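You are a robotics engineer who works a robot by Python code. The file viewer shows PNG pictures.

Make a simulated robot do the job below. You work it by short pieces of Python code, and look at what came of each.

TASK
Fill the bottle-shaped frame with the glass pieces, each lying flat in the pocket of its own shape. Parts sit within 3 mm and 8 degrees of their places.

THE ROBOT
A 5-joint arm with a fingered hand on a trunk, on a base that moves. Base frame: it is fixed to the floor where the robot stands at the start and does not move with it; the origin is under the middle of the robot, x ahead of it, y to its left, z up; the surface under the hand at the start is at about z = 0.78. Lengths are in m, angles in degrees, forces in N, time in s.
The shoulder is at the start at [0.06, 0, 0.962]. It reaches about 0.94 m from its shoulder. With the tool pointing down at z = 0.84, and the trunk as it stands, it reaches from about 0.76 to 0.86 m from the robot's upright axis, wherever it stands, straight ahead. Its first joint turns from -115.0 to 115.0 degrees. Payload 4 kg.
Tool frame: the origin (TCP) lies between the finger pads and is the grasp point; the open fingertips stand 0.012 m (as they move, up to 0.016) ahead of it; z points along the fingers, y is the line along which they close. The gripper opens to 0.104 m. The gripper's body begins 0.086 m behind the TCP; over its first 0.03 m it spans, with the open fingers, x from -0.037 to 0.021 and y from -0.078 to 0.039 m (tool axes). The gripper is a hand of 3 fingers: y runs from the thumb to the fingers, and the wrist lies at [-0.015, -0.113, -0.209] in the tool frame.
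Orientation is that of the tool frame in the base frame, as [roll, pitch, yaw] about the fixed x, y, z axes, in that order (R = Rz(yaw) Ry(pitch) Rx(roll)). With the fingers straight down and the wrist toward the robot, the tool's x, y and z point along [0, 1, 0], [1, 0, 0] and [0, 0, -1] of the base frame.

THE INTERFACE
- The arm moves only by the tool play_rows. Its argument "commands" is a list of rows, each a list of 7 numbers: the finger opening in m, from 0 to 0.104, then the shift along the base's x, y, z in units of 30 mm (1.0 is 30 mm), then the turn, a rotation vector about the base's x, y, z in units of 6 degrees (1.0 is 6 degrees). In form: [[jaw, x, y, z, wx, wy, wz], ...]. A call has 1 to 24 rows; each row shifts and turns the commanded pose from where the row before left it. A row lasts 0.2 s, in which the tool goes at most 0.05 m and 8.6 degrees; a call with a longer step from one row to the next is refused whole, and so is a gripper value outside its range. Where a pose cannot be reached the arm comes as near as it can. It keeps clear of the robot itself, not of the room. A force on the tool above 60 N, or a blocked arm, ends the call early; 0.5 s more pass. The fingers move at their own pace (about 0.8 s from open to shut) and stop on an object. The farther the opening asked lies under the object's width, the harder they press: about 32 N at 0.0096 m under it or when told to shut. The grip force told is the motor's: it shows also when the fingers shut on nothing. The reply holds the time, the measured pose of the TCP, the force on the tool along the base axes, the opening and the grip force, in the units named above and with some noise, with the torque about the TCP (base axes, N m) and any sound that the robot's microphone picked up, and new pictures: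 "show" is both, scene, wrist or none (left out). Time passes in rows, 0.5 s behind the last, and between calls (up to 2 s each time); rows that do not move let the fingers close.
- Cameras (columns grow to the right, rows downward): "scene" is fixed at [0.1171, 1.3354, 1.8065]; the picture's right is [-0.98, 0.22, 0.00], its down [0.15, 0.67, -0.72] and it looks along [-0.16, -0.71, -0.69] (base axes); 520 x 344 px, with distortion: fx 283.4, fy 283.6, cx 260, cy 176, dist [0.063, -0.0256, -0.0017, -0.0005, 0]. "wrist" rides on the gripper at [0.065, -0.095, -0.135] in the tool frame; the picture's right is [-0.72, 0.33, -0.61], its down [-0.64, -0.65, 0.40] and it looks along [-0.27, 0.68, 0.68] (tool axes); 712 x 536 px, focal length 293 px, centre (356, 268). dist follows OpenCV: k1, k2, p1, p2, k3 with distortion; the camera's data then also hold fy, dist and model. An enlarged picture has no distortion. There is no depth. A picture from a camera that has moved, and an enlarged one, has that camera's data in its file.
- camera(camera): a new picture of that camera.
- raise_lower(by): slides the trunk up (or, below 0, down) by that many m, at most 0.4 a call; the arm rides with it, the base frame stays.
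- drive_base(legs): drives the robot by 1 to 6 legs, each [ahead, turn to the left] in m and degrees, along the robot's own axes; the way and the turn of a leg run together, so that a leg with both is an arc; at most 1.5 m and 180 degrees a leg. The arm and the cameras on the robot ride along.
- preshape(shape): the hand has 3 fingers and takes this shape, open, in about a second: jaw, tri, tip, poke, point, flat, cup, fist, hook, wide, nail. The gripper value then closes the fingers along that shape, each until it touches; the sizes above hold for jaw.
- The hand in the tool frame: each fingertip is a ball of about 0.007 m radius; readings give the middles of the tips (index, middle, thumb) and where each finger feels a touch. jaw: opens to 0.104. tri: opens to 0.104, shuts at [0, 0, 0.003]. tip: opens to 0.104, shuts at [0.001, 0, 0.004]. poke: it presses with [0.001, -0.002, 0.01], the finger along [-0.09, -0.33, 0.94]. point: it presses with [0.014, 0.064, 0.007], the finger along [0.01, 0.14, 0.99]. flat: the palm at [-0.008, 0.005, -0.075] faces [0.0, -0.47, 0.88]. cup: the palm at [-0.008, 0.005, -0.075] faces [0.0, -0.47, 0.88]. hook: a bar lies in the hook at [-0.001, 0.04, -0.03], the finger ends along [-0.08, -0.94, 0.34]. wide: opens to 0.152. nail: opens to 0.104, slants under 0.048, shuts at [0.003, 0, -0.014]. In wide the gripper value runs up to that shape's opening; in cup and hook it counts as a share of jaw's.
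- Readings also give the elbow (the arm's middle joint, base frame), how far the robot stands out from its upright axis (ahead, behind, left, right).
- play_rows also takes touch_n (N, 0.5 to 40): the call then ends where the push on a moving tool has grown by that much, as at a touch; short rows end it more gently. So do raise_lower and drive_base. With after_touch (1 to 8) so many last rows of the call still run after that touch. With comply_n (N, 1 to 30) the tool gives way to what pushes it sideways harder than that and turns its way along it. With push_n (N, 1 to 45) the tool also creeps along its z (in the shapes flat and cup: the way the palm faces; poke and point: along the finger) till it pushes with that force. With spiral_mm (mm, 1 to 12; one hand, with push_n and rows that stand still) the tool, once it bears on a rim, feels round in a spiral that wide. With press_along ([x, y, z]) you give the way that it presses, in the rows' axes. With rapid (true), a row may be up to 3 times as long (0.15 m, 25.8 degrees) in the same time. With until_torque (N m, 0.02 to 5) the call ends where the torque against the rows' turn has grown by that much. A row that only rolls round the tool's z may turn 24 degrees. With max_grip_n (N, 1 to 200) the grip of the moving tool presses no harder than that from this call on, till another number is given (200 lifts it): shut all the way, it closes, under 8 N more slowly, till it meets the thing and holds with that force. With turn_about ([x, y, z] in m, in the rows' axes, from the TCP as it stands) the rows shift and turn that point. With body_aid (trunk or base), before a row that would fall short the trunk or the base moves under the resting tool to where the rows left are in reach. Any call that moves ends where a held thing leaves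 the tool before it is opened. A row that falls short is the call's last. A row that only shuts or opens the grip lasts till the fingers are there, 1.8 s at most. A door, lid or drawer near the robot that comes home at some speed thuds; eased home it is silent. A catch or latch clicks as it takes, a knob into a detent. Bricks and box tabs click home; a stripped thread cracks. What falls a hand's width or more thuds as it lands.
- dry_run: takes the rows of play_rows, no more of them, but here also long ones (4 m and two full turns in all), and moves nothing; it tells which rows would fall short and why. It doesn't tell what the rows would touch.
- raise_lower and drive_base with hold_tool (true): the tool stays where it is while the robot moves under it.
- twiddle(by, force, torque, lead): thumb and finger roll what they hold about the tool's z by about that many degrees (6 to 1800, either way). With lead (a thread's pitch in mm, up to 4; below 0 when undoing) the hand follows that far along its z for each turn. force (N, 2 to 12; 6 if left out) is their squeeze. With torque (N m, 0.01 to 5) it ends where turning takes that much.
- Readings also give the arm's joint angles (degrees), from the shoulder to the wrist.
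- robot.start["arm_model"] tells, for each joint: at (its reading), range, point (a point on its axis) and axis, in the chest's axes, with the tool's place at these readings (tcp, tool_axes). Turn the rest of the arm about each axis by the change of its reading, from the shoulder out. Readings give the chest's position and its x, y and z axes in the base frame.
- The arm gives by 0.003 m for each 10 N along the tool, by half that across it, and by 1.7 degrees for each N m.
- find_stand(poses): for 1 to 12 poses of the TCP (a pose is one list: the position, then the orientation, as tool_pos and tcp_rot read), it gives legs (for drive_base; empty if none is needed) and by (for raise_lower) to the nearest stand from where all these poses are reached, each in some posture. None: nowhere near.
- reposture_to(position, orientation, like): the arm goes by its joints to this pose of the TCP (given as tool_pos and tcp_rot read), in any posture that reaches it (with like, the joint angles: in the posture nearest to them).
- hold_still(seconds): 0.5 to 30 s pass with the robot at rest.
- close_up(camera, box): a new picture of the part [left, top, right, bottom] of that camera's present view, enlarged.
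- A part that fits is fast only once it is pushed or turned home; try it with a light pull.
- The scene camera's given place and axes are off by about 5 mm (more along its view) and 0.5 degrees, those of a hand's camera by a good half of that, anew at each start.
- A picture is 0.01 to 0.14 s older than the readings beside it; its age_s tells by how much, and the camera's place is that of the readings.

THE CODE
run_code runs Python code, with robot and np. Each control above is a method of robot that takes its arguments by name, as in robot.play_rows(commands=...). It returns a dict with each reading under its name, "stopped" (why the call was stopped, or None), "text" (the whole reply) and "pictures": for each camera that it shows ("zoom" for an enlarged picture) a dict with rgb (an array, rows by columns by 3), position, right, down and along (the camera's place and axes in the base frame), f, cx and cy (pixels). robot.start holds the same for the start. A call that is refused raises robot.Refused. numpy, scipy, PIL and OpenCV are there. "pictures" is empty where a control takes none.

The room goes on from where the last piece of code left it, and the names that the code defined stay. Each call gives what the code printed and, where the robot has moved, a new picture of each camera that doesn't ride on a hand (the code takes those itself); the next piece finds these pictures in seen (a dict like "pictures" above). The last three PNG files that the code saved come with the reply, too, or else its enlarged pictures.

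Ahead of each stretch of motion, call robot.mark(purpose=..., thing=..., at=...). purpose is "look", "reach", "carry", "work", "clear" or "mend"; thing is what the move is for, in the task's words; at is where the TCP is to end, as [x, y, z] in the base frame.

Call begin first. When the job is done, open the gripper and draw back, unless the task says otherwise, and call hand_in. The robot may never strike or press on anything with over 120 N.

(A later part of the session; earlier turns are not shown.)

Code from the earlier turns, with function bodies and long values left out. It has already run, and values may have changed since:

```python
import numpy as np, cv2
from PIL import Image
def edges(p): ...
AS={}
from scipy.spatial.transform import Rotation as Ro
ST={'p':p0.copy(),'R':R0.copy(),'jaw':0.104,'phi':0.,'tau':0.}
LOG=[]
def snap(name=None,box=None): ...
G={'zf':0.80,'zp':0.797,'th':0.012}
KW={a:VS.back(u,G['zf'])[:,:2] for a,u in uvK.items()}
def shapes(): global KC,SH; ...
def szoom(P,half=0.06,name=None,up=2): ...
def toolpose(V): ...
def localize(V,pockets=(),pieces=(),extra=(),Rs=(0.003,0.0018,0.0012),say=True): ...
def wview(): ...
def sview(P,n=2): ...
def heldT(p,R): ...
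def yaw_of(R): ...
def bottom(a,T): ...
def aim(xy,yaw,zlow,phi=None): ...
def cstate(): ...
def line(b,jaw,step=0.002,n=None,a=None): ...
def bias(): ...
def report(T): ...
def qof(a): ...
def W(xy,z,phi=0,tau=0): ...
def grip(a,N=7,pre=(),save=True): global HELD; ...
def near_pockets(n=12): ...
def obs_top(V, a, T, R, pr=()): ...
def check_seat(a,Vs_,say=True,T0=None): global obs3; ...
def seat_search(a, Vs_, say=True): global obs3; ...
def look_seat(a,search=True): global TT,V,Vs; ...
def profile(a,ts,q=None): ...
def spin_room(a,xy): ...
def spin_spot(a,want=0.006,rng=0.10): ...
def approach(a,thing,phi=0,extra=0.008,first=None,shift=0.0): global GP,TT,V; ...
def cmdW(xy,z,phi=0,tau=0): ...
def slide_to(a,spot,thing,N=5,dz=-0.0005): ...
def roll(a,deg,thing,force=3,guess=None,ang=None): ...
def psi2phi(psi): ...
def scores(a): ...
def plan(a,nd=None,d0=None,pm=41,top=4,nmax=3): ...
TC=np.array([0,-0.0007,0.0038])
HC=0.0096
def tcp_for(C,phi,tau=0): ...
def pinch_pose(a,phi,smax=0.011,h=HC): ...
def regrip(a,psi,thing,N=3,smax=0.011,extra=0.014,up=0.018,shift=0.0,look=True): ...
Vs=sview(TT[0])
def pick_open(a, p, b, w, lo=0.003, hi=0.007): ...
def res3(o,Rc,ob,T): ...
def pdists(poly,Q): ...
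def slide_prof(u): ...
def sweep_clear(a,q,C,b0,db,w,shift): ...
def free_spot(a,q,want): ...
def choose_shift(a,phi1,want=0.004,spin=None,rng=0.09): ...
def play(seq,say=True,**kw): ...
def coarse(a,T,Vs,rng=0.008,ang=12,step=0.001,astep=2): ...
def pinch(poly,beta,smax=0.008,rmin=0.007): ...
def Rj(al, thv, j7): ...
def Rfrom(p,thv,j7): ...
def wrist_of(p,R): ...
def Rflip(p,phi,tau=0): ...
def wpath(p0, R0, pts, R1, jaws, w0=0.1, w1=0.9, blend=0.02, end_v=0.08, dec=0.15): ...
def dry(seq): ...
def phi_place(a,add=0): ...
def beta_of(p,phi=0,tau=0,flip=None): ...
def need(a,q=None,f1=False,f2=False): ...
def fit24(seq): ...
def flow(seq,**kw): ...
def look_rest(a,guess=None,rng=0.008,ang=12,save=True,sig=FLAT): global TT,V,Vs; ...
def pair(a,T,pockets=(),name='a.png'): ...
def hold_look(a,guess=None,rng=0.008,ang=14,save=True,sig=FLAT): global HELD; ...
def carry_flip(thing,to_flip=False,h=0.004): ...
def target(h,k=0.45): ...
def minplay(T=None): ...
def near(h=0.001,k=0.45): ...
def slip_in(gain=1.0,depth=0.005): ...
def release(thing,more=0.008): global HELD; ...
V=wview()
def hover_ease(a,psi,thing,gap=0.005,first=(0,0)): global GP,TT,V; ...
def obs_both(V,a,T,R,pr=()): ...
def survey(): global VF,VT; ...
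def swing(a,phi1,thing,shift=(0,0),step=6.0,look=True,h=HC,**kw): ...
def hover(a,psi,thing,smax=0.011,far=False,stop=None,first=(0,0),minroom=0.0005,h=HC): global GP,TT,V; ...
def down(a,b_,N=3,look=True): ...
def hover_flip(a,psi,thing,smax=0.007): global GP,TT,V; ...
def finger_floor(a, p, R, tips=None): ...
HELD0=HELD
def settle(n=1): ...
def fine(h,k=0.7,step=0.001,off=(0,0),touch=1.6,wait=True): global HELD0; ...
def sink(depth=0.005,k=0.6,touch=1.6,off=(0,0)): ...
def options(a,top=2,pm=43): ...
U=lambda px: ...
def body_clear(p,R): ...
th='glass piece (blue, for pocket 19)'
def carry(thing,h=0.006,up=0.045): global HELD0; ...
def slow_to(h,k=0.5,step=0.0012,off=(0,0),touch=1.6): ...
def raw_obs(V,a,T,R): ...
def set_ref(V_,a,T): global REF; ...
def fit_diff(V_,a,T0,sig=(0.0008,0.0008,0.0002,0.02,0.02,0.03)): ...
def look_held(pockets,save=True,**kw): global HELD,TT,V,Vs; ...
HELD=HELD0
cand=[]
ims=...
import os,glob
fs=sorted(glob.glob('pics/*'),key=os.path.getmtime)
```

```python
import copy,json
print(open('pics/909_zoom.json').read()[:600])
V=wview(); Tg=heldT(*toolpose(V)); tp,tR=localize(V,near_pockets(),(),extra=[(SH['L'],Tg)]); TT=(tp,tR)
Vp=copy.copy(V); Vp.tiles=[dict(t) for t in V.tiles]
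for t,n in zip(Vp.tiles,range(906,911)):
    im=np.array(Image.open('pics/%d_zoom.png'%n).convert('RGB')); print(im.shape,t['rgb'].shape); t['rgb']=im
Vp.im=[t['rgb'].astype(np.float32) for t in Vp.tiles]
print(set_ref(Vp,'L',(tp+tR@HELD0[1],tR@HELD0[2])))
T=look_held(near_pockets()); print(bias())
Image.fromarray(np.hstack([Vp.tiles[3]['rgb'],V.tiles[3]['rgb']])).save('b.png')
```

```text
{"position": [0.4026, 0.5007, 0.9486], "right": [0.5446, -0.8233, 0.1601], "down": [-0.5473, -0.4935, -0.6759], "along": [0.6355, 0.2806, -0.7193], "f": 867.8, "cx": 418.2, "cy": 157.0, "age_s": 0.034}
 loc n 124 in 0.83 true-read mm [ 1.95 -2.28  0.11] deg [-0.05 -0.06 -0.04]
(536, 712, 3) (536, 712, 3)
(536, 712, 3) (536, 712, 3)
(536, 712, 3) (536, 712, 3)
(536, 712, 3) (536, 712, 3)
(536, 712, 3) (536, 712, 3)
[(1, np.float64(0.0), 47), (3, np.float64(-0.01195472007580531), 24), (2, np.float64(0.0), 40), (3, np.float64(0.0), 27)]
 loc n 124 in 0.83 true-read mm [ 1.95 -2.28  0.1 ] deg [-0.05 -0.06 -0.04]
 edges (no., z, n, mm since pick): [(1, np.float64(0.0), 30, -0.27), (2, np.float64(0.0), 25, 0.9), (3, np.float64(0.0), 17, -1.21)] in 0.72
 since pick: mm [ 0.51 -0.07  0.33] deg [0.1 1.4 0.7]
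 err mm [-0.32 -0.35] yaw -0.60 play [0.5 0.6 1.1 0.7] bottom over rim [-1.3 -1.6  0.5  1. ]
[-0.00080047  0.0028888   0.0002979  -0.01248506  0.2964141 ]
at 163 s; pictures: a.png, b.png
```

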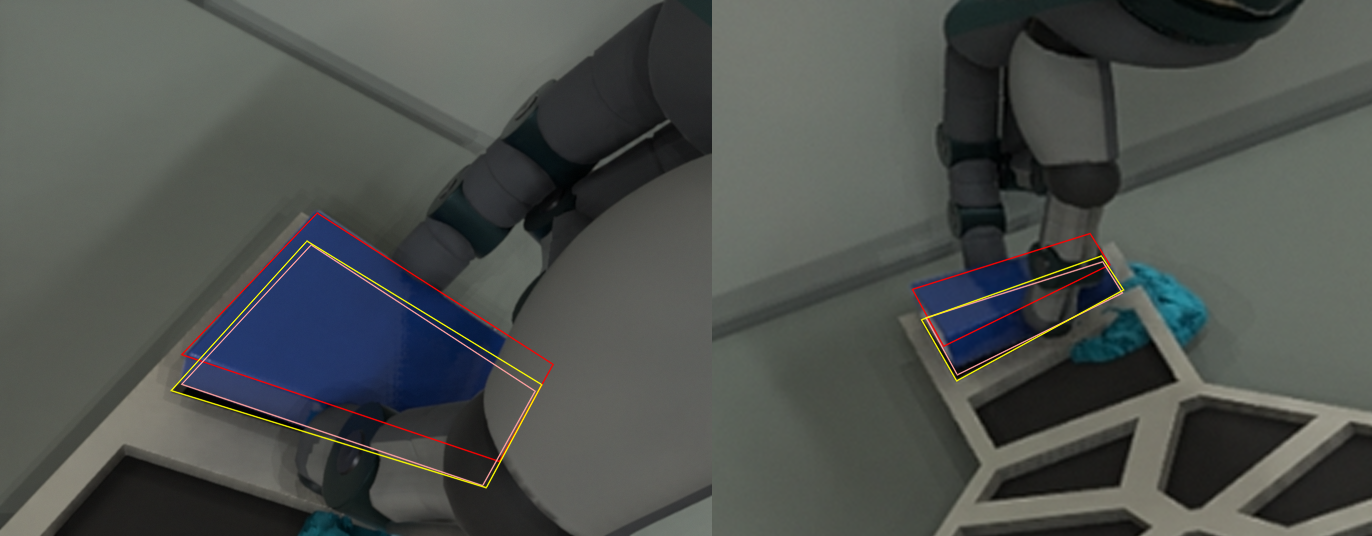

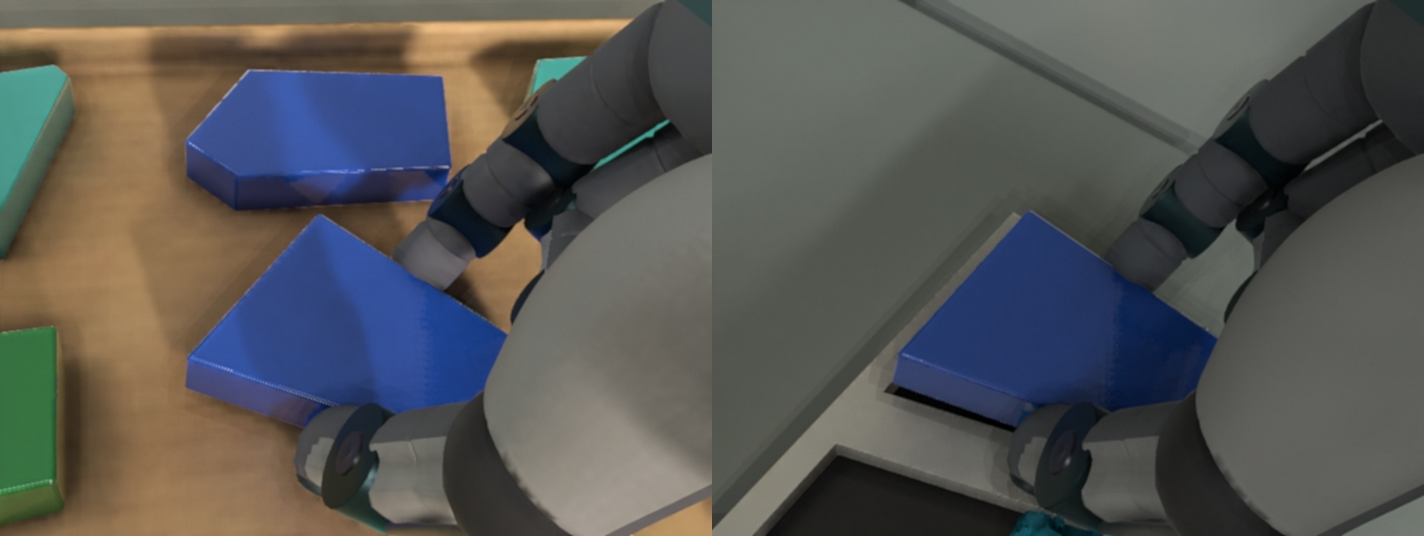

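```python
t=snap(box=[262,275,352,365]); 
im=cv2.resize(t['rgb'],None,fx=1.6,fy=1.6,interpolation=cv2.INTER_CUBIC)
im=(255*(im/255.)**0.6).astype(np.uint8)
def px(V_,t,P,S): return (np.array([t['cx'],t['cy']])+t['f']*V_.uv(P))*S-0.5
for u in px(V,t,np.c_[KW[19],np.full(len(KW[19]),G['zf'])],1.6): cv2.circle(im,(int(round(u[0])),int(round(u[1]))),2,(255,255,0),-1)
for u in px(V,t,bottom('L',T),1.6): cv2.circle(im,(int(round(u[0])),int(round(u[1]))),2,(255,0,0),-1)
Image.fromarray(im).save('a.png')
print(KW[19].round(4),bottom('L',T).round(4))
z=szoom(np.r_[KC[19],0.805],0.05,'b.png',1.6)
```

```text
[[ 0.7665 -0.2095]
 [ 0.778  -0.2327]
 [ 0.8322 -0.2066]
 [ 0.8128 -0.1664]] [[ 0.7675 -0.2096  0.7981]
 [ 0.778  -0.2314  0.7978]
 [ 0.8306 -0.2067  0.7999]
 [ 0.8126 -0.1685  0.8004]]
at 163 s; pictures: a.png, b.png
```

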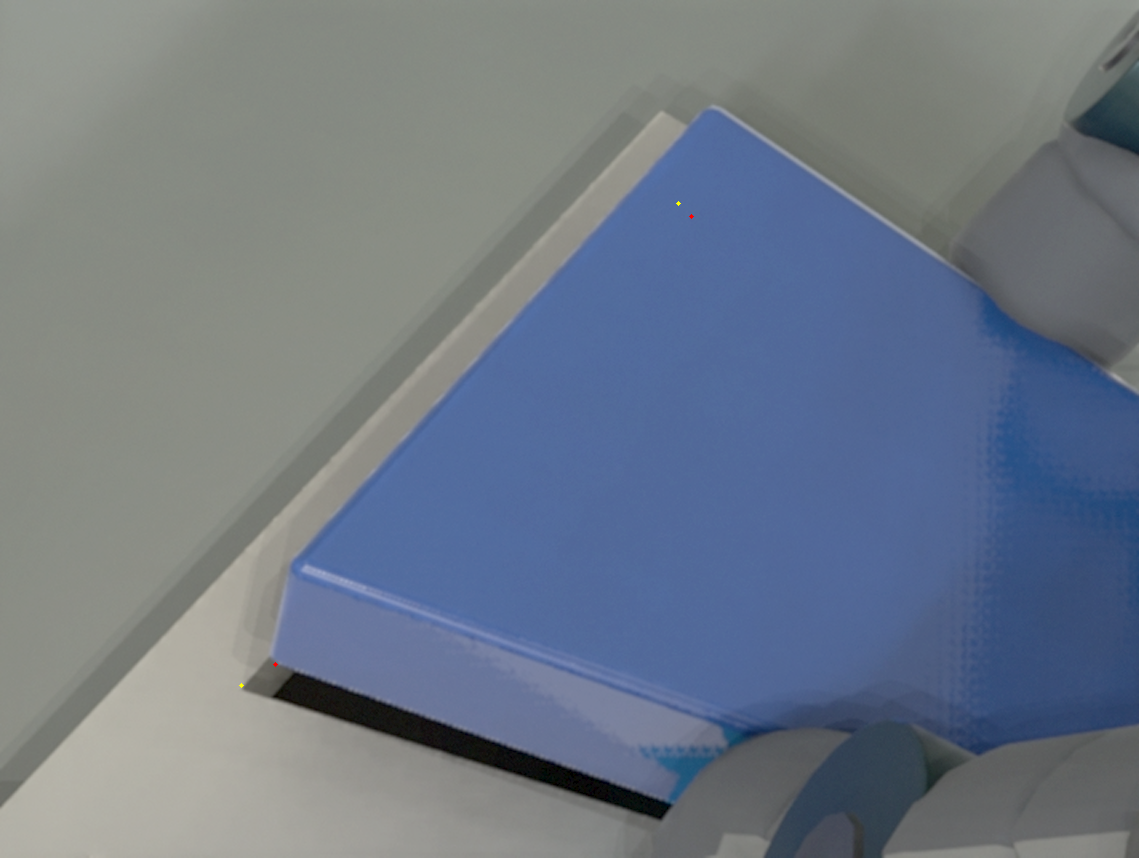

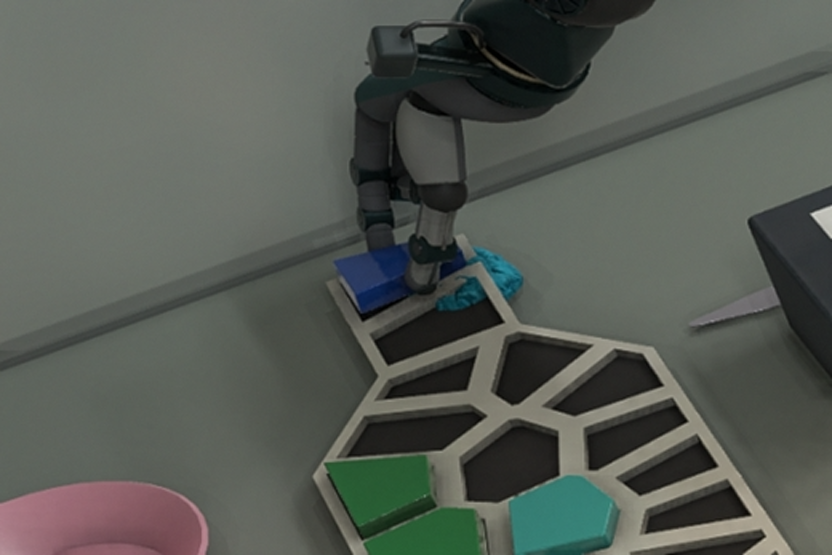

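```python
def adjust(dxy=(0,0),dyaw=0,up=0.0006,depth=0.0055,touch=2.0):
    a=HELD[0]; T=heldT(*TT); cb=(T[0]+T[1]@[0,0,-G['th']*0.75]); z=bottom(a,T)[:,2].min(); y=yaw_of(T[1])
    d=aim(cb[:2]+dxy,y+dyaw,z)-aim(cb[:2],y,z); d[4]=0; c=cstate()+d; c[2]+=up; c2=c.copy(); c2[2]-=depth; print('step',d.round(4))
    r=play(line(c,0,n=3)+line(c2,0,0.001,a=c),touch_n=touch); print(r.get('touch')); settle()
    T=look_held(near_pockets()); print(' bias',bias().round(4),'fingers may sink',finger_floor(a,*TT)); return T
robot.mark(purpose='carry',thing=th,at=[0.797,-0.2027,0.807])
T=adjust((0.0002,0.0005),1.3)
```

```text
step [ 5.0000e-04  6.0000e-04 -8.0000e-04 -1.4721e+00  0.0000e+00]
t 164.7 p [0.7963, -0.2029, 0.812] beta -51.48 phi 28.71 tau 1.49 F [0.5, -0.5, 0.3] w 0.029 g 4.1 stop stopped in row 6: the force on the tool changed by as much as was asked; the commanded pose now lies on the row's line, as far along as the tool got
   aim now [ 0.7974 -0.2025  0.811 ]
[[-0.0016, 0.0176, 0.0054], None, [0.0013, -0.0172, 0.0038]]
 settled by [0. 0. 0.] [[0.0002, 0.0214, 0.0038], [-0.0082, -0.0029, -0.0548], [0.0002, -0.0226, 0.0024]] [[-0.0013, 0.0174, 0.0062], None, [0.0012, -0.0175, 0.0043]]
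 loc n 125 in 0.82 true-read mm [ 1.73 -1.92 -0.41] deg [-0.01 -0.16  0.02]
 edges (no., z, n, mm since pick): [(1, np.float64(0.0), 25, 0.02), (2, np.float64(0.0), 25, 1.92), (3, np.float64(0.0), 14, -1.74)] in 0.73
 since pick: mm [1.2  0.33 0.65] deg [-0.3  1.6  1.8]
 err mm [0.73 0.99] yaw -0.39 play [ 2.   1.4 -0.3  0.5] bottom over rim [-0.7 -1.  -0.3  0.2]
 bias [-0.0007  0.0023 -0.0005  0.0095  0.2231] fingers may sink [(1.8, 'frame'), (2.0, 'frame')]
at 165 s; pictures: scene, a.png
```

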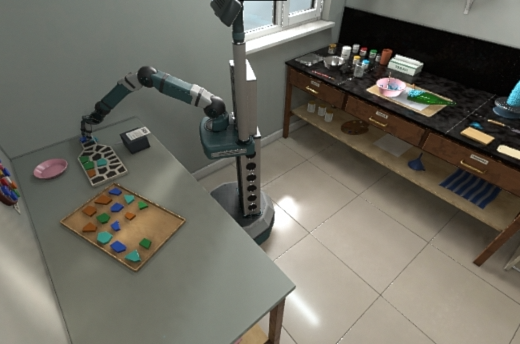

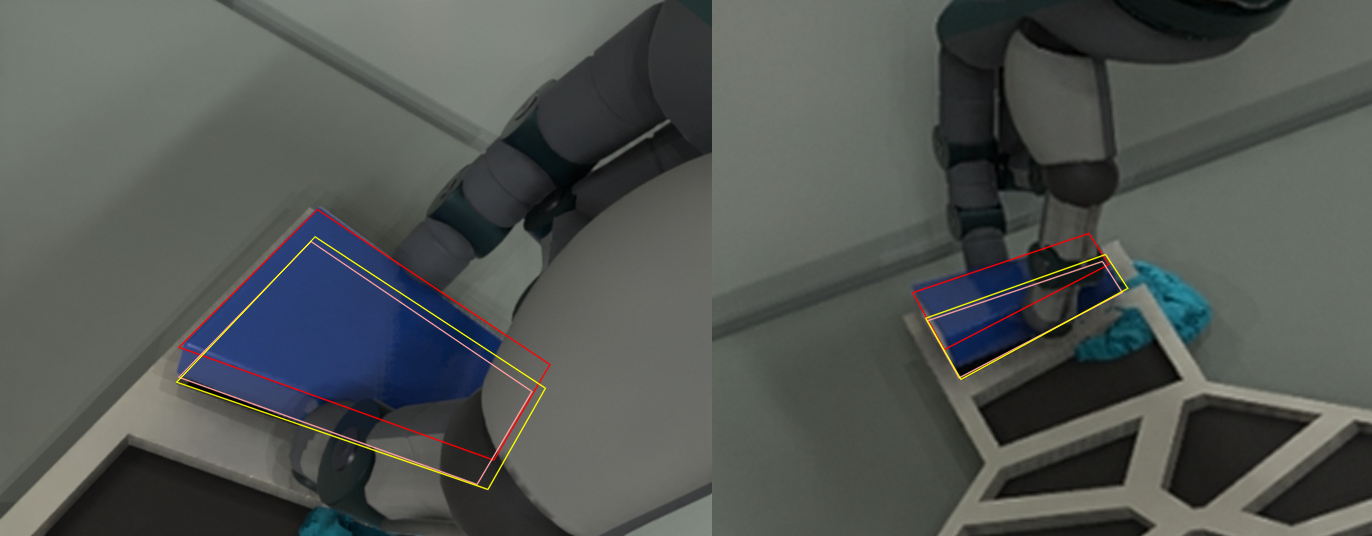

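```python
def zoomshow(cam_box,V_,pts,S=1.6,gam=0.6,name='a.png'):
    t=snap(box=cam_box); im=cv2.resize(t['rgb'],None,fx=S,fy=S,interpolation=cv2.INTER_CUBIC); im=(255*(im/255.)**gam).astype(np.uint8)
    for P,c in pts:
        for u in px(V_,t,P,S): cv2.circle(im,(int(round(u[0])),int(round(u[1]))),2,c,-1)
    Image.fromarray(im).save(name); return t
K3=np.c_[KW[19],np.full(len(KW[19]),G['zf'])]
t=zoomshow([255,270,435,420],V,[(K3,(255,255,0)),(bottom('L',T),(255,0,0))],1.8)
zs=[szoom(np.r_[KC[19],0.805],0.03) for i in range(6)]
im=np.mean([z['rgb'].astype(float) for z in zs],0); S=2.6; im=cv2.resize(im,None,fx=S,fy=S,interpolation=cv2.INTER_CUBIC).clip(0,255); im=(255*(im/255.)**0.6).astype(np.uint8)
for k in (19,18):
    for u in px(Vs,zs[0],np.c_[KW[k],np.full(len(KW[k]),G['zf'])],S): cv2.circle(im,(int(round(u[0])),int(round(u[1]))),2,(255,255,0),-1)
Image.fromarray(im).save('b.png'); print(im.shape)
for l in LOG[-8:]: print(l['time_s'],l['tool_pos'],l['force'],l.get('mean force'),l.get('wrist_torque'),l['fingertips'][::2],l.get('touch'))
```

```text
(902, 1352, 3)
157.6 [0.7971, -0.2055, 0.8217] [0.3, 0.7, -0.9] None [0.0, -0.02, -0.01] [[0.0002, 0.0214, 0.0038], [-0.002, -0.0229, 0.0035]] [[0.0005, 0.0174, 0.004], None, [-0.0001, -0.0173, 0.0036]]
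158.1 [0.7972, -0.2055, 0.8217] [0.1, -0.4, -0.9] [0.22, -0.33, -0.6] [0.01, -0.01, 0.0] [[0.0002, 0.0214, 0.0038], [-0.002, -0.0229, 0.0035]] [[0.0004, 0.0168, 0.0046], None, [0.001, -0.0173, 0.0044]]
159.7 [0.7974, -0.2027, 0.8141] [0.5, -0.3, -0.7] None [0.02, 0.01, 0.01] [[0.0002, 0.0214, 0.0038], [0.0003, -0.0229, 0.0037]] [[0.0009, 0.0172, 0.0038], None, [0.0006, -0.0163, 0.0041]]
160.2 [0.7974, -0.2027, 0.8143] [0.3, 0.6, -0.6] [0.03, -0.12, -0.45] [-0.01, 0.03, 0.04] [[0.0002, 0.0214, 0.0038], [-0.0019, -0.0226, 0.0027]] [[-0.0007, 0.0174, 0.0039], None, [0.0003, -0.0166, 0.0042]]
162.6 [0.7956, -0.2038, 0.8116] [0.3, -0.1, -0.1] None [-0.02, -0.04, -0.01] [[0.0002, 0.0214, 0.0038], [0.0001, -0.0224, 0.0035]] [[-0.0003, 0.0174, 0.0059], None, [-0.0002, -0.0174, 0.0043]]
163.1 [0.7956, -0.2038, 0.8116] [-0.6, 0.6, 0.7] [0.11, 0.24, 0.41] [0.0, -0.02, 0.0] [[0.0002, 0.0214, 0.0038], [0.0001, -0.0224, 0.0035]] [[-0.0014, 0.0177, 0.0067], None, [-0.0002, -0.017, 0.0044]]
164.7 [0.7963, -0.2029, 0.812] [0.5, -0.5, 0.3] None [-0.01, -0.02, -0.01] [[0.0002, 0.0214, 0.0038], [0.0002, -0.0226, 0.0024]] [[-0.0016, 0.0176, 0.0054], None, [0.0013, -0.0172, 0.0038]]
165.2 [0.7963, -0.2029, 0.812] [0.1, -1.4, 1.1] [0.51, -0.05, 0.86] [0.0, -0.01, 0.07] [[0.0002, 0.0214, 0.0038], [0.0002, -0.0226, 0.0024]] [[-0.0013, 0.0174, 0.0062], None, [0.0012, -0.0175, 0.0043]]
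at 165 s; pictures: a.png, b.png
```

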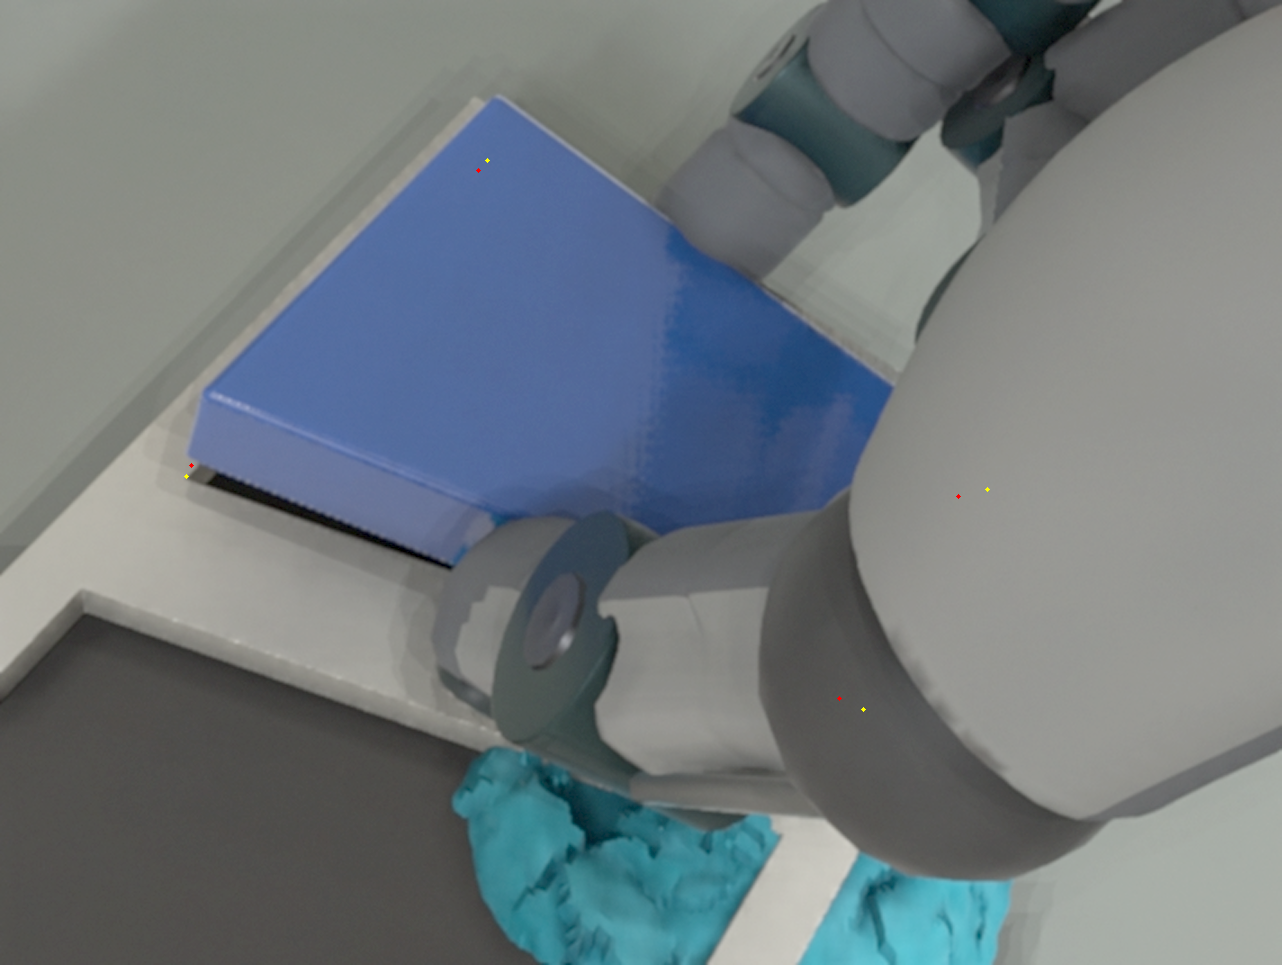

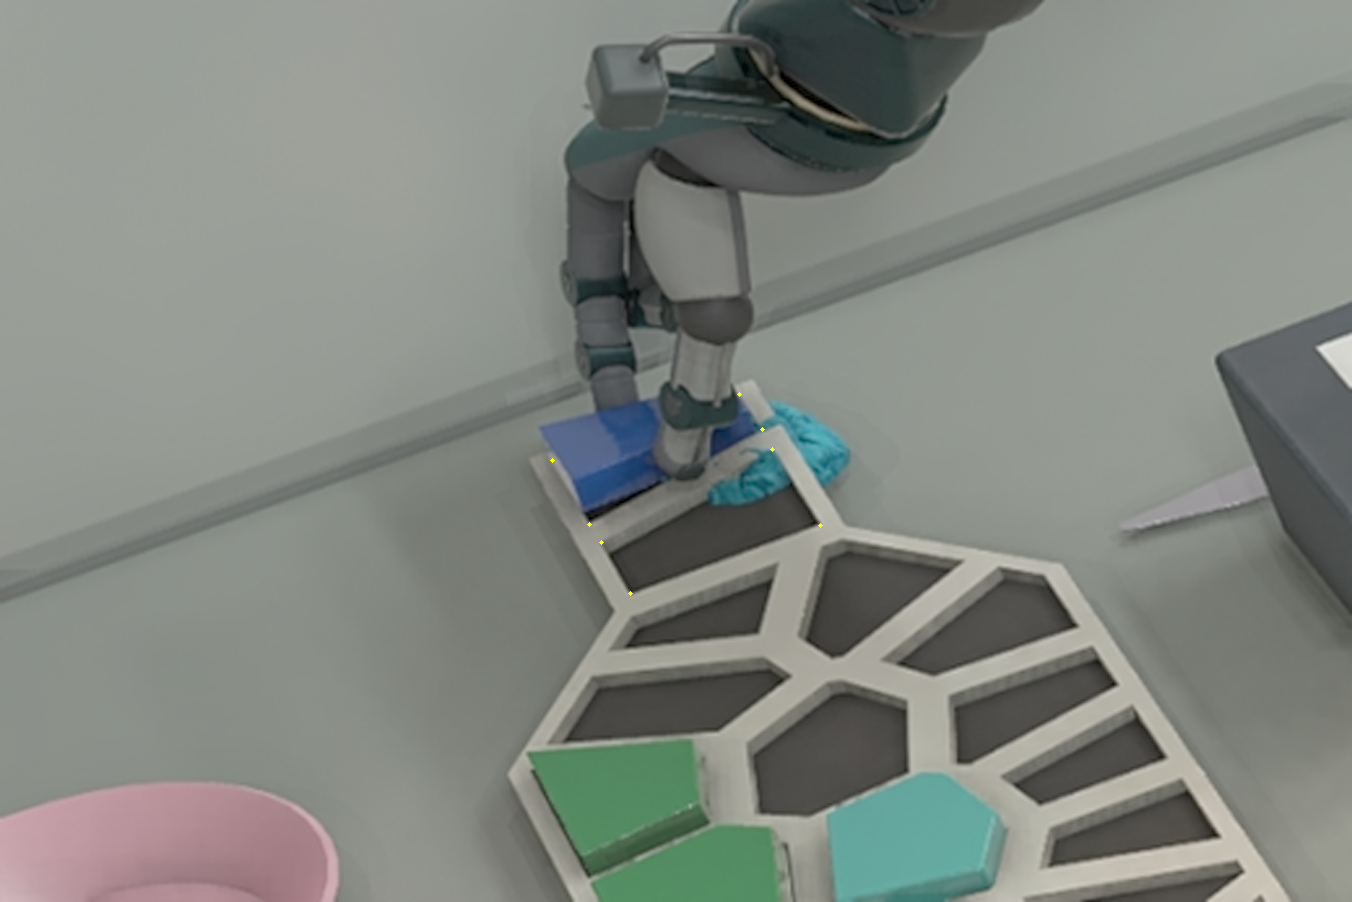

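```python
print(HC,TC)
T0=(TT[0]+TT[1]@HELD0[1],TT[1]@HELD0[2])
for sig in [(0.003,0.003,0.003,0.08,0.08,0.08),(0.001,0.001,0.001,0.05,0.05,0.05)]:
    T=fit_diff(V,'L',T0,sig=sig); report(T); print('  moved',((T[0]-T0[0])*1000).round(2),np.degrees(Ro.from_matrix(T[1]@T0[1].T).as_rotvec()).round(2))
report(T0)
# corners of the piece, pick picture against now
def crop(V_,P,h=0.004,S=1):
    t=V_.tiles[3]; u=px(V_,t,P,1); x,y=int(round(u[0])),int(round(u[1])); c=t['rgb'][y-40:y+40,x-40:x+40].astype(float); c=255*(c/max(60,c.max()))**0.6
    return cv2.resize(c.astype(np.uint8),None,fx=6,fy=6,interpolation=cv2.INTER_CUBIC),(x-40,y-40)
top0=np.c_[SH['L'],np.zeros(4)]@T0[1].T+T0[0]
rows=[]
for V_ in (Vp,V):
    cs=[crop(V,top0[2]),crop(V,top0[3]-[0,0,0.006])] if V_ is V else None
    ims=[]
    for P in (top0[2],top0[3]-[0,0,0.006]):
        u=px(V,V.tiles[3],P,1); x,y=int(round(u[0])),int(round(u[1])); c=V_.tiles[3]['rgb'][y-40:y+40,x-40:x+40].astype(float); c=255*(c/max(60,c.max()))**0.6
        ims.append(cv2.resize(c.astype(np.uint8),None,fx=6,fy=6,interpolation=cv2.INTER_CUBIC)); print(x-40,y-40)
    rows.append(np.hstack(ims))
Image.fromarray(np.vstack(rows)).save('a.png')
```

```text
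0.0096 [ 0.     -0.0007  0.0038]
 edges (no., z, n, mm since pick): [(1, np.float64(0.0), 30, -0.43), (2, np.float64(0.0), 25, 1.91), (3, np.float64(0.0), 17, -2.3)] in 0.89
 err mm [1.05 0.95] yaw 0.68 play [ 2.6  1.3 -0.8  0.6] bottom over rim [-3.1 -4.5  0.2  2.6]
  moved [ 1.23 -0.08 -0.59] [ 5.48 -3.21 -0.68]
 edges (no., z, n, mm since pick): [(1, np.float64(0.0), 30, -0.45), (2, np.float64(0.0), 25, 1.91), (3, np.float64(0.0), 17, -2.34)] in 0.82
 err mm [0.65 1.21] yaw 0.46 play [ 2.4  1.8 -0.4  0.3] bottom over rim [-2.3 -3.6  0.7  2.9]
  moved [0.87 0.25 0.01] [ 5.01 -2.97 -0.89]
 err mm [-0.69  0.18] yaw 1.35 play [ 0.3  0.7  1.2 -0.4] bottom over rim [-0.1  0.  -0.7 -0.8]
278 175
145 334
278 175
145 334
at 165 s; pictures: a.png
```

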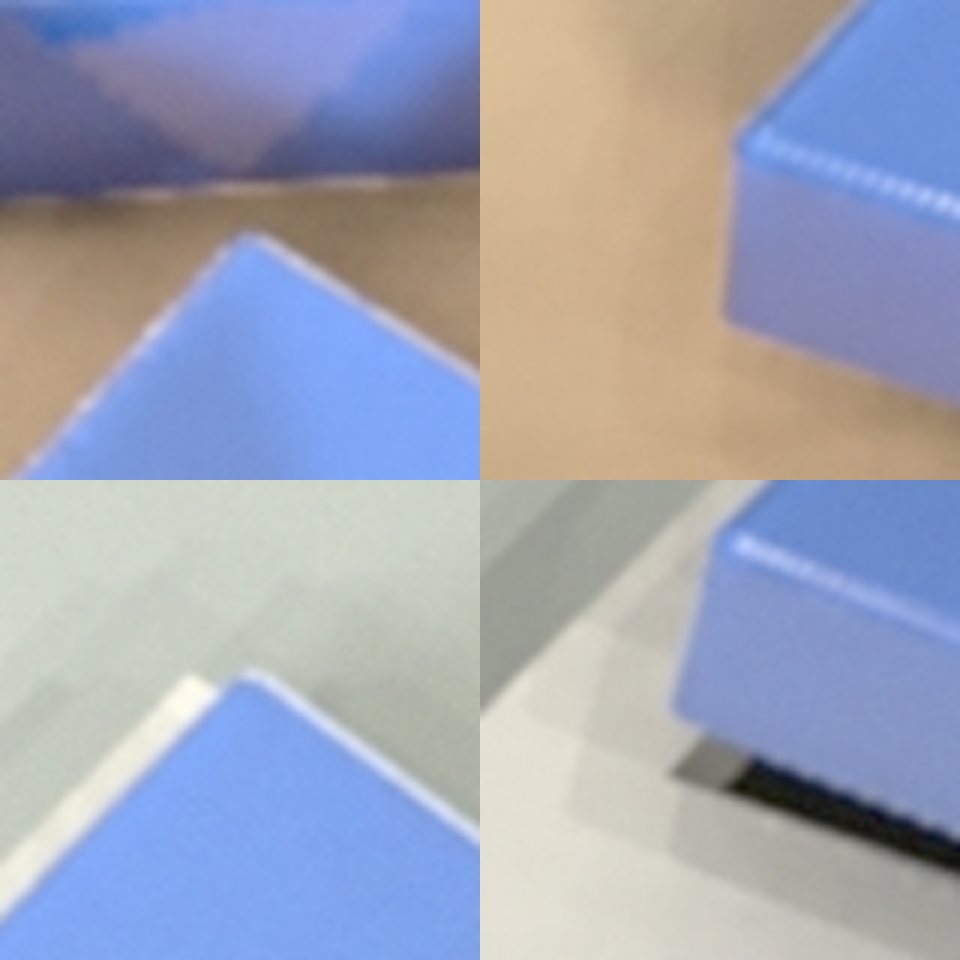

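```python
FREE=(0.002,0.002,0.0015,0.07,0.07,0.06)
def look_held(pockets,save=True,sig=FREE):
    global HELD,V,Vs,TT
    a=HELD[0]; V=wview(); Tg=heldT(*toolpose(V)); tp,tR=localize(V,pockets,(),extra=[(SH[a],Tg)]); Vs=sview(tp); TT=(tp,tR)
    T=fit_diff(V,a,(tp+tR@HELD0[1],tR@HELD0[2]),sig=sig); HELD=(a,tR.T@(T[0]-tp),tR.T@T[1])
    print(' since pick: mm',((HELD[1]-HELD0[1])*1000).round(2),'deg',np.degrees(Ro.from_matrix(HELD[2]@HELD0[2].T).as_rotvec()).round(1))
    report(T)
    if save: pair(a,T,[AS[a]])
    return T
c=cstate(); c[:2]+=[-0.0016,-0.0010]; c[2]+=0.0003; c2=c.copy(); c2[2]-=0.002
r=play(line(c,0,n=3)+line(c2,0,0.001,a=c),touch_n=2.5); print(r.get('touch')); settle()
T=look_held(near_pockets()); print(bias().round(4),finger_floor('L',*TT))
```

```text
t 167.1 p [0.7972, -0.204, 0.8115] beta -51.48 phi 28.71 tau 1.49 F [0.5, 1.9, 0.0] w 0.029 g 4.6 stop stopped in row 6: the force on the tool changed by as much as was asked; the commanded pose now lies on the row's line, as far along as the tool got
   aim now [ 0.7959 -0.2035  0.8117]
[[-0.001, 0.0189, 0.0056], None, [0.0014, -0.0165, 0.0028]]
 settled by [-1.4  0.9  1.2] [[0.0002, 0.0214, 0.0038], [-0.0082, -0.0029, -0.0548], [0.001, -0.0227, 0.0031]] [[-0.0007, 0.0174, 0.0056], None, [-0.0003, -0.0172, 0.0043]]
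 loc n 130 in 0.74 true-read mm [ 1.28 -3.   -1.06] deg [-0.05 -0.09 -0.06]
 edges (no., z, n, mm since pick): [(1, np.float64(0.0), 30, -0.42), (2, np.float64(0.0), 25, 1.17), (3, np.float64(0.0), 17, -0.36)] in 0.85
 since pick: mm [ 0.38 -0.07  0.48] deg [ 0.3  4.4 -0.5]
 err mm [-0.7  -0.26] yaw 1.75 play [ 0.3  0.2  1.1 -0.3] bottom over rim [-2.5 -2.8  0.9  1.4]
[-0.0012  0.0026  0.      0.0893  0.2086] [(1.9, 'frame'), (1.8, 'frame')]
at 168 s; pictures: scene, a.png
```

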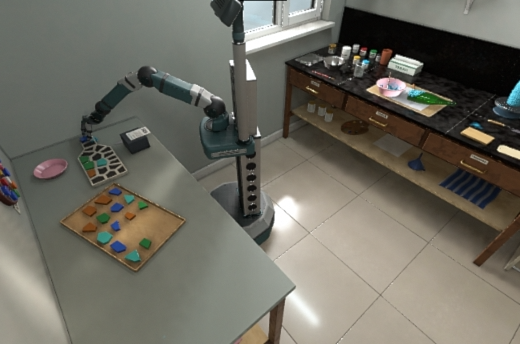

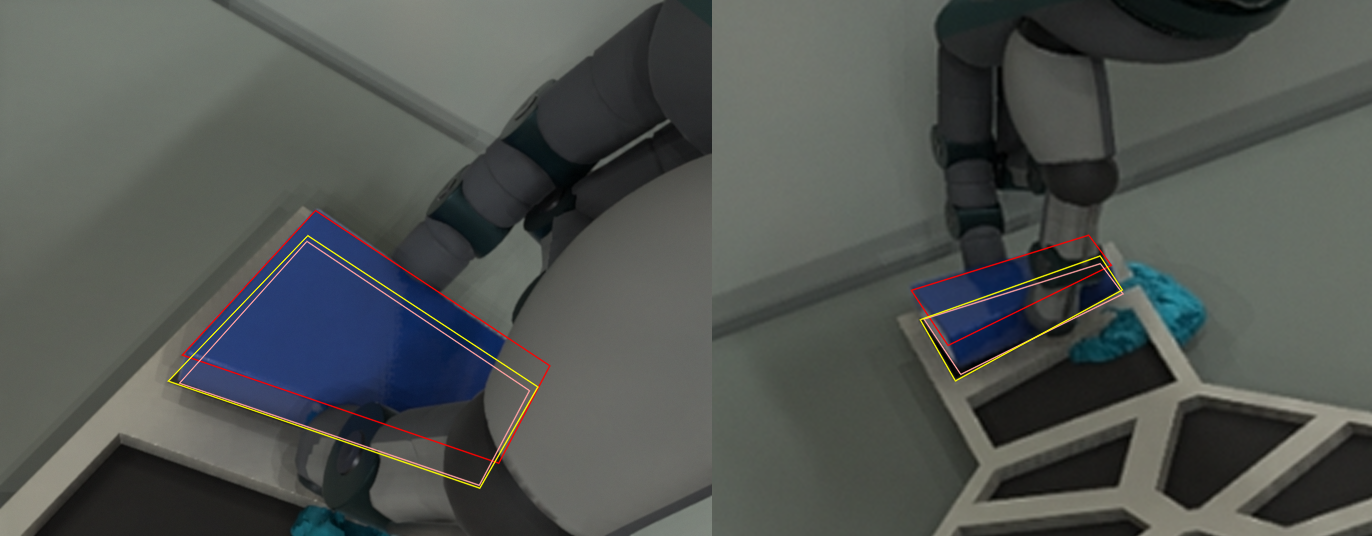

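```python
t=zoomshow([262,275,372,365],V,[(K3,(255,255,0)),(bottom('L',T),(255,0,0))],1.6)
```

```text
at 168 s; pictures: a.png
```

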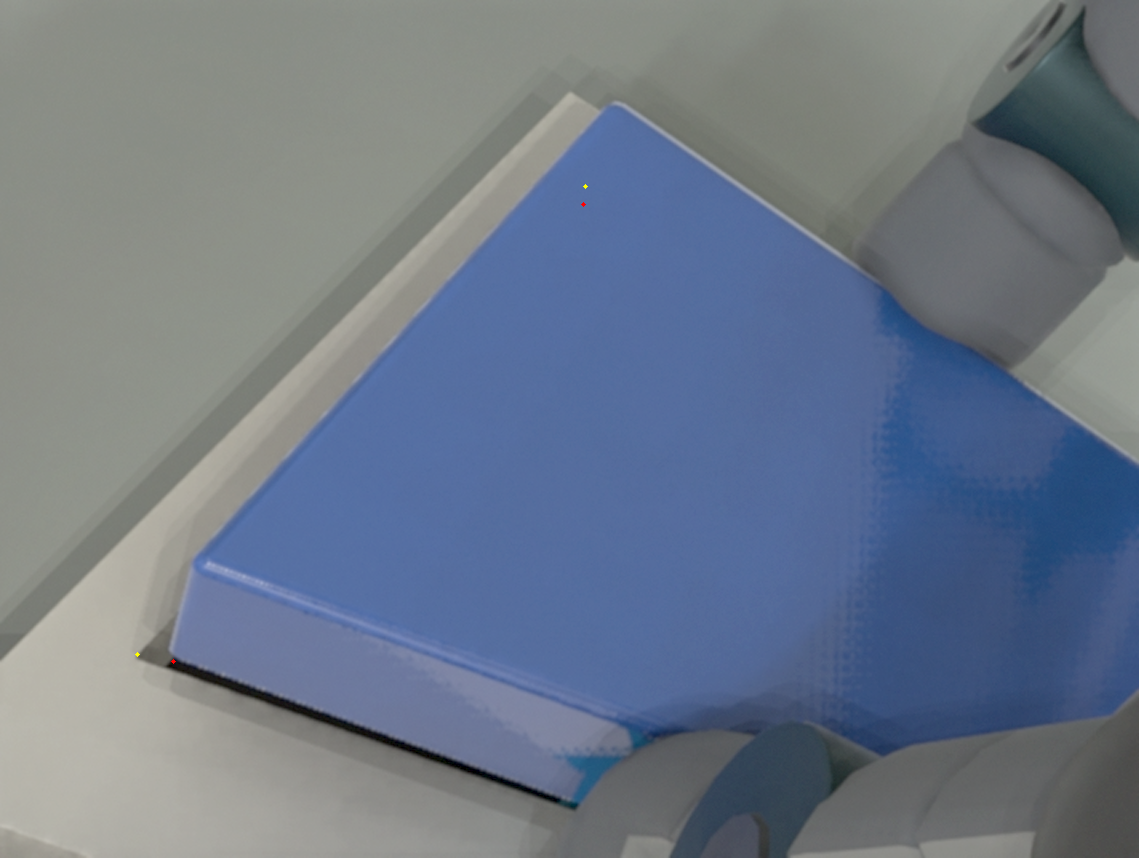

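```python
T=adjust((0.0001,0.0),-0.8,up=0.0,depth=0.0022,touch=3.5)
```

```text
step [-1.000e-04 -1.000e-04  5.000e-04  9.136e-01  0.000e+00]
t 169.7 p [0.7959, -0.206, 0.8111] beta -52.06 phi 29.41 tau 1.31 F [0.2, 1.7, 1.3] w 0.0288 g 4.0 stop stopped in row 6: the force on the tool changed by as much as was asked; the commanded pose now lies on the row's line, as far along as the tool got
   aim now [ 0.7958 -0.2034  0.8115]
[[-0.001, 0.0183, 0.0059], None, [-0.0001, -0.0172, 0.0031]]
 settled by [0. 0. 0.] [[0.0005, 0.0208, 0.0044], [-0.0082, -0.0029, -0.0548], [0.001, -0.0227, 0.0031]] [[-0.0007, 0.0182, 0.0059], None, [0.0001, -0.0169, 0.0047]]
 loc n 126 in 0.80 true-read mm [ 1.15 -1.17  0.39] deg [-0.04 -0.17 -0.07]
 edges (no., z, n, mm since pick): [(1, np.float64(0.0), 30, -0.66), (2, np.float64(0.0), 25, 1.42), (3, np.float64(0.0), 17, -1.2)] in 0.90
 since pick: mm [0.4  0.12 0.56] deg [1.7 5.4 0.5]
 err mm [-0.46 -1.11] yaw 0.94 play [ 0.3 -0.1  1.4  0.9] bottom over rim [-3.2 -4.2  0.8  2.7]
 bias [-0.0012  0.0037 -0.      0.2336  0.4303] fingers may sink [(1.5, 'frame'), (1.6, 'frame')]
at 170 s; pictures: scene, a.png
```

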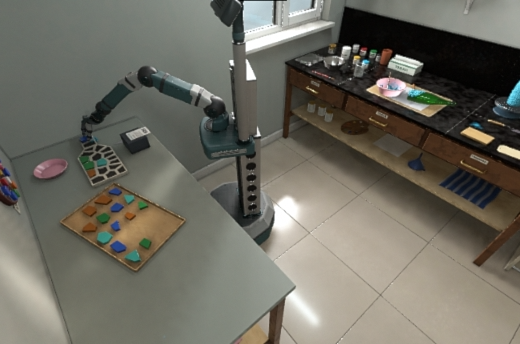

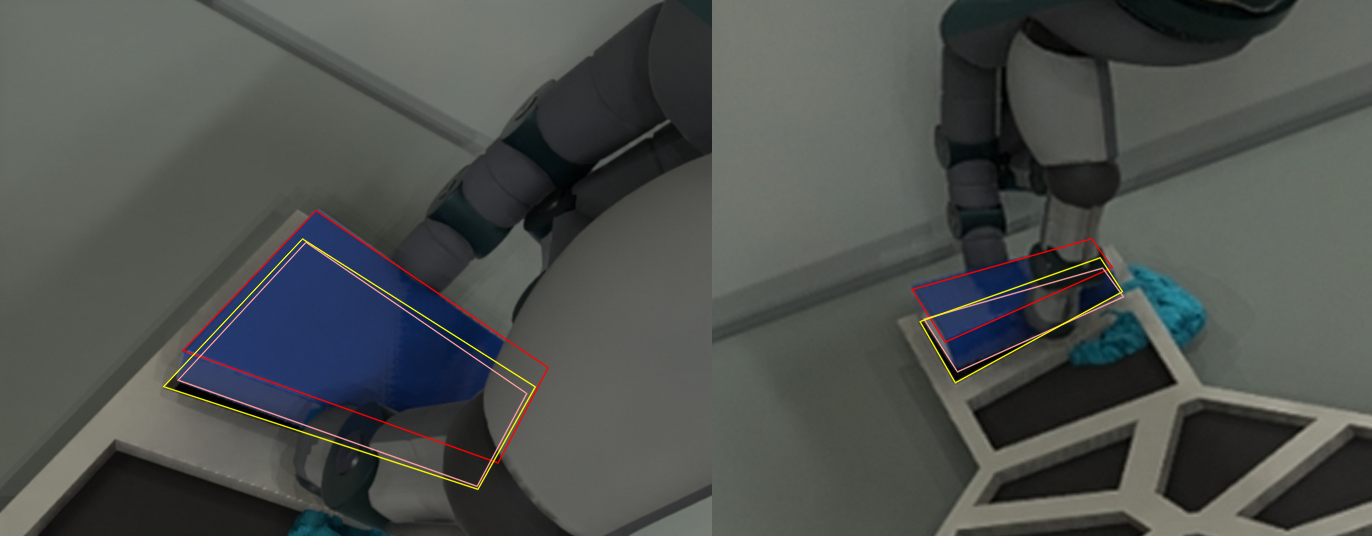

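```python
def cplay(T):
    a=HELD[0]; B=bottom(a,T); t,n,d,L=edges(KW[AS[a]]); P=(d-B[:,:2]@n.T)*1000; m=len(B)
    print(' corners (play to its two walls, height):',[(np.sort(P[i])[:2].round(1).tolist(),round(float(B[i,2]-G['zf'])*1000,1)) for i in range(m)])
cplay(T)
c=cstate(); c[:2]+=[-0.0001,0.0009]; c2=c.copy(); c2[2]-=0.0012
r=play(line(c,0,n=2)+line(c2,0,0.0006,a=c),touch_n=5); print(r.get('touch')); settle()
T=look_held(near_pockets()); cplay(T); print(bias().round(4),finger_floor('L',*TT),ST['r'].get('mean force'))
```

```text
corners (play to its two walls, height): [([0.3, 1.9], -3.2), ([-0.1, 0.8], -4.2), ([0.7, 1.4], 0.8), ([0.9, 2.2], 2.7)]
t 171.2 p [0.7944, -0.2042, 0.812] beta -52.16 phi 29.61 tau 1.30 F [1.3, -0.4, 2.3] w 0.0312 g 4.0 stop None
[[-0.002, 0.0201, 0.007], None, [0.0007, -0.0171, 0.0029]]
 settled by [0. 0. 0.] [[-0.0003, 0.0216, 0.0049], [-0.0082, -0.0029, -0.0548], [0.001, -0.0227, 0.0031]] [[-0.0025, 0.02, 0.0073], None, [0.0013, -0.0171, 0.0031]]
 loc n 129 in 0.81 true-read mm [ 2.02 -1.81 -0.53] deg [-0.13 -0.21  0.06]
 edges (no., z, n, mm since pick): [(1, np.float64(0.0), 30, -0.02), (2, np.float64(0.0), 25, 1.76), (3, np.float64(0.0), 17, -1.67)] in 0.90
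 since pick: mm [0.69 0.75 0.51] deg [1.9 4.6 0.5]
 err mm [-0.64 -0.37] yaw 1.14 play [0.4 0.5 1.2 0.2] bottom over rim [-2.6 -3.7  0.6  2.4]
 corners (play to its two walls, height): [([0.4, 1.3], -2.6), ([0.5, 0.9], -3.7), ([1.2, 1.6], 0.6), ([0.2, 2.1], 2.4)]
[-0.0007  0.0035 -0.0012  0.262   0.4389] [(0.6, 'frame'), (1.6, 'frame')] [1.16, -0.52, 2.52]
at 172 s; pictures: scene, a.png
```

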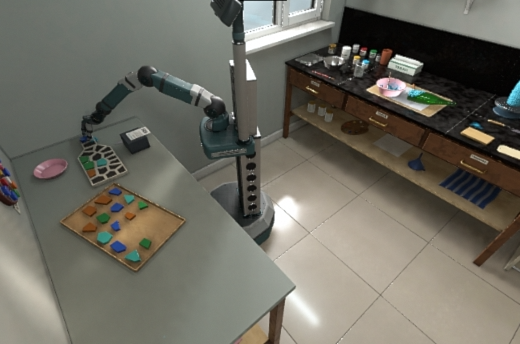

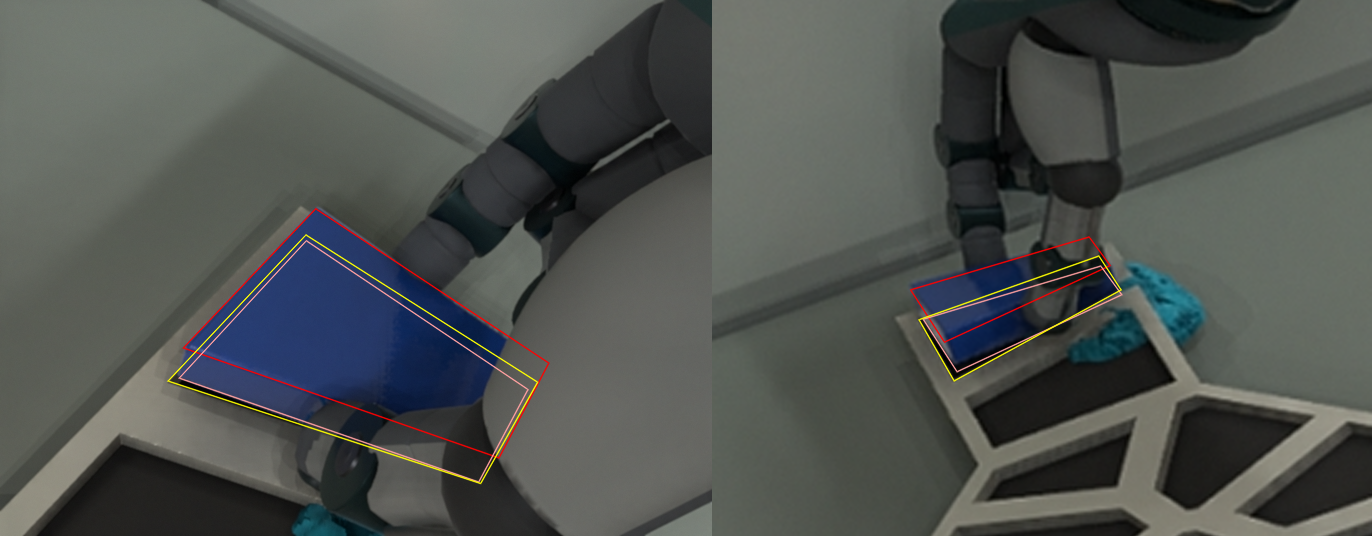

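```python
release(th,more=0.007)
```

```text
t 173.0 p [0.7958, -0.2033, 0.8115] beta -52.01 phi 29.51 tau 1.57 F [-0.7, -0.1, -0.8] w 0.0381 g 0.1 stop None
None
 loc n 136 in 0.82 true-read mm [ 0.29 -1.9  -1.22] deg [-0.16 -0.07 -0.05]
 seat L None d mm [-1.   0.9] yaw 0.1 top over rim [7.8 7.9 7.7 7.4] (143, 0.93, [0, 48, 46, 39])
 seat L 270 d mm [-0.7  0.5] yaw 0.2 top over rim [8.2 8.6 7.5 6.8] (88, 0.88, [0, 9, 48, 20])
at 173 s; pictures: scene, a.png
```

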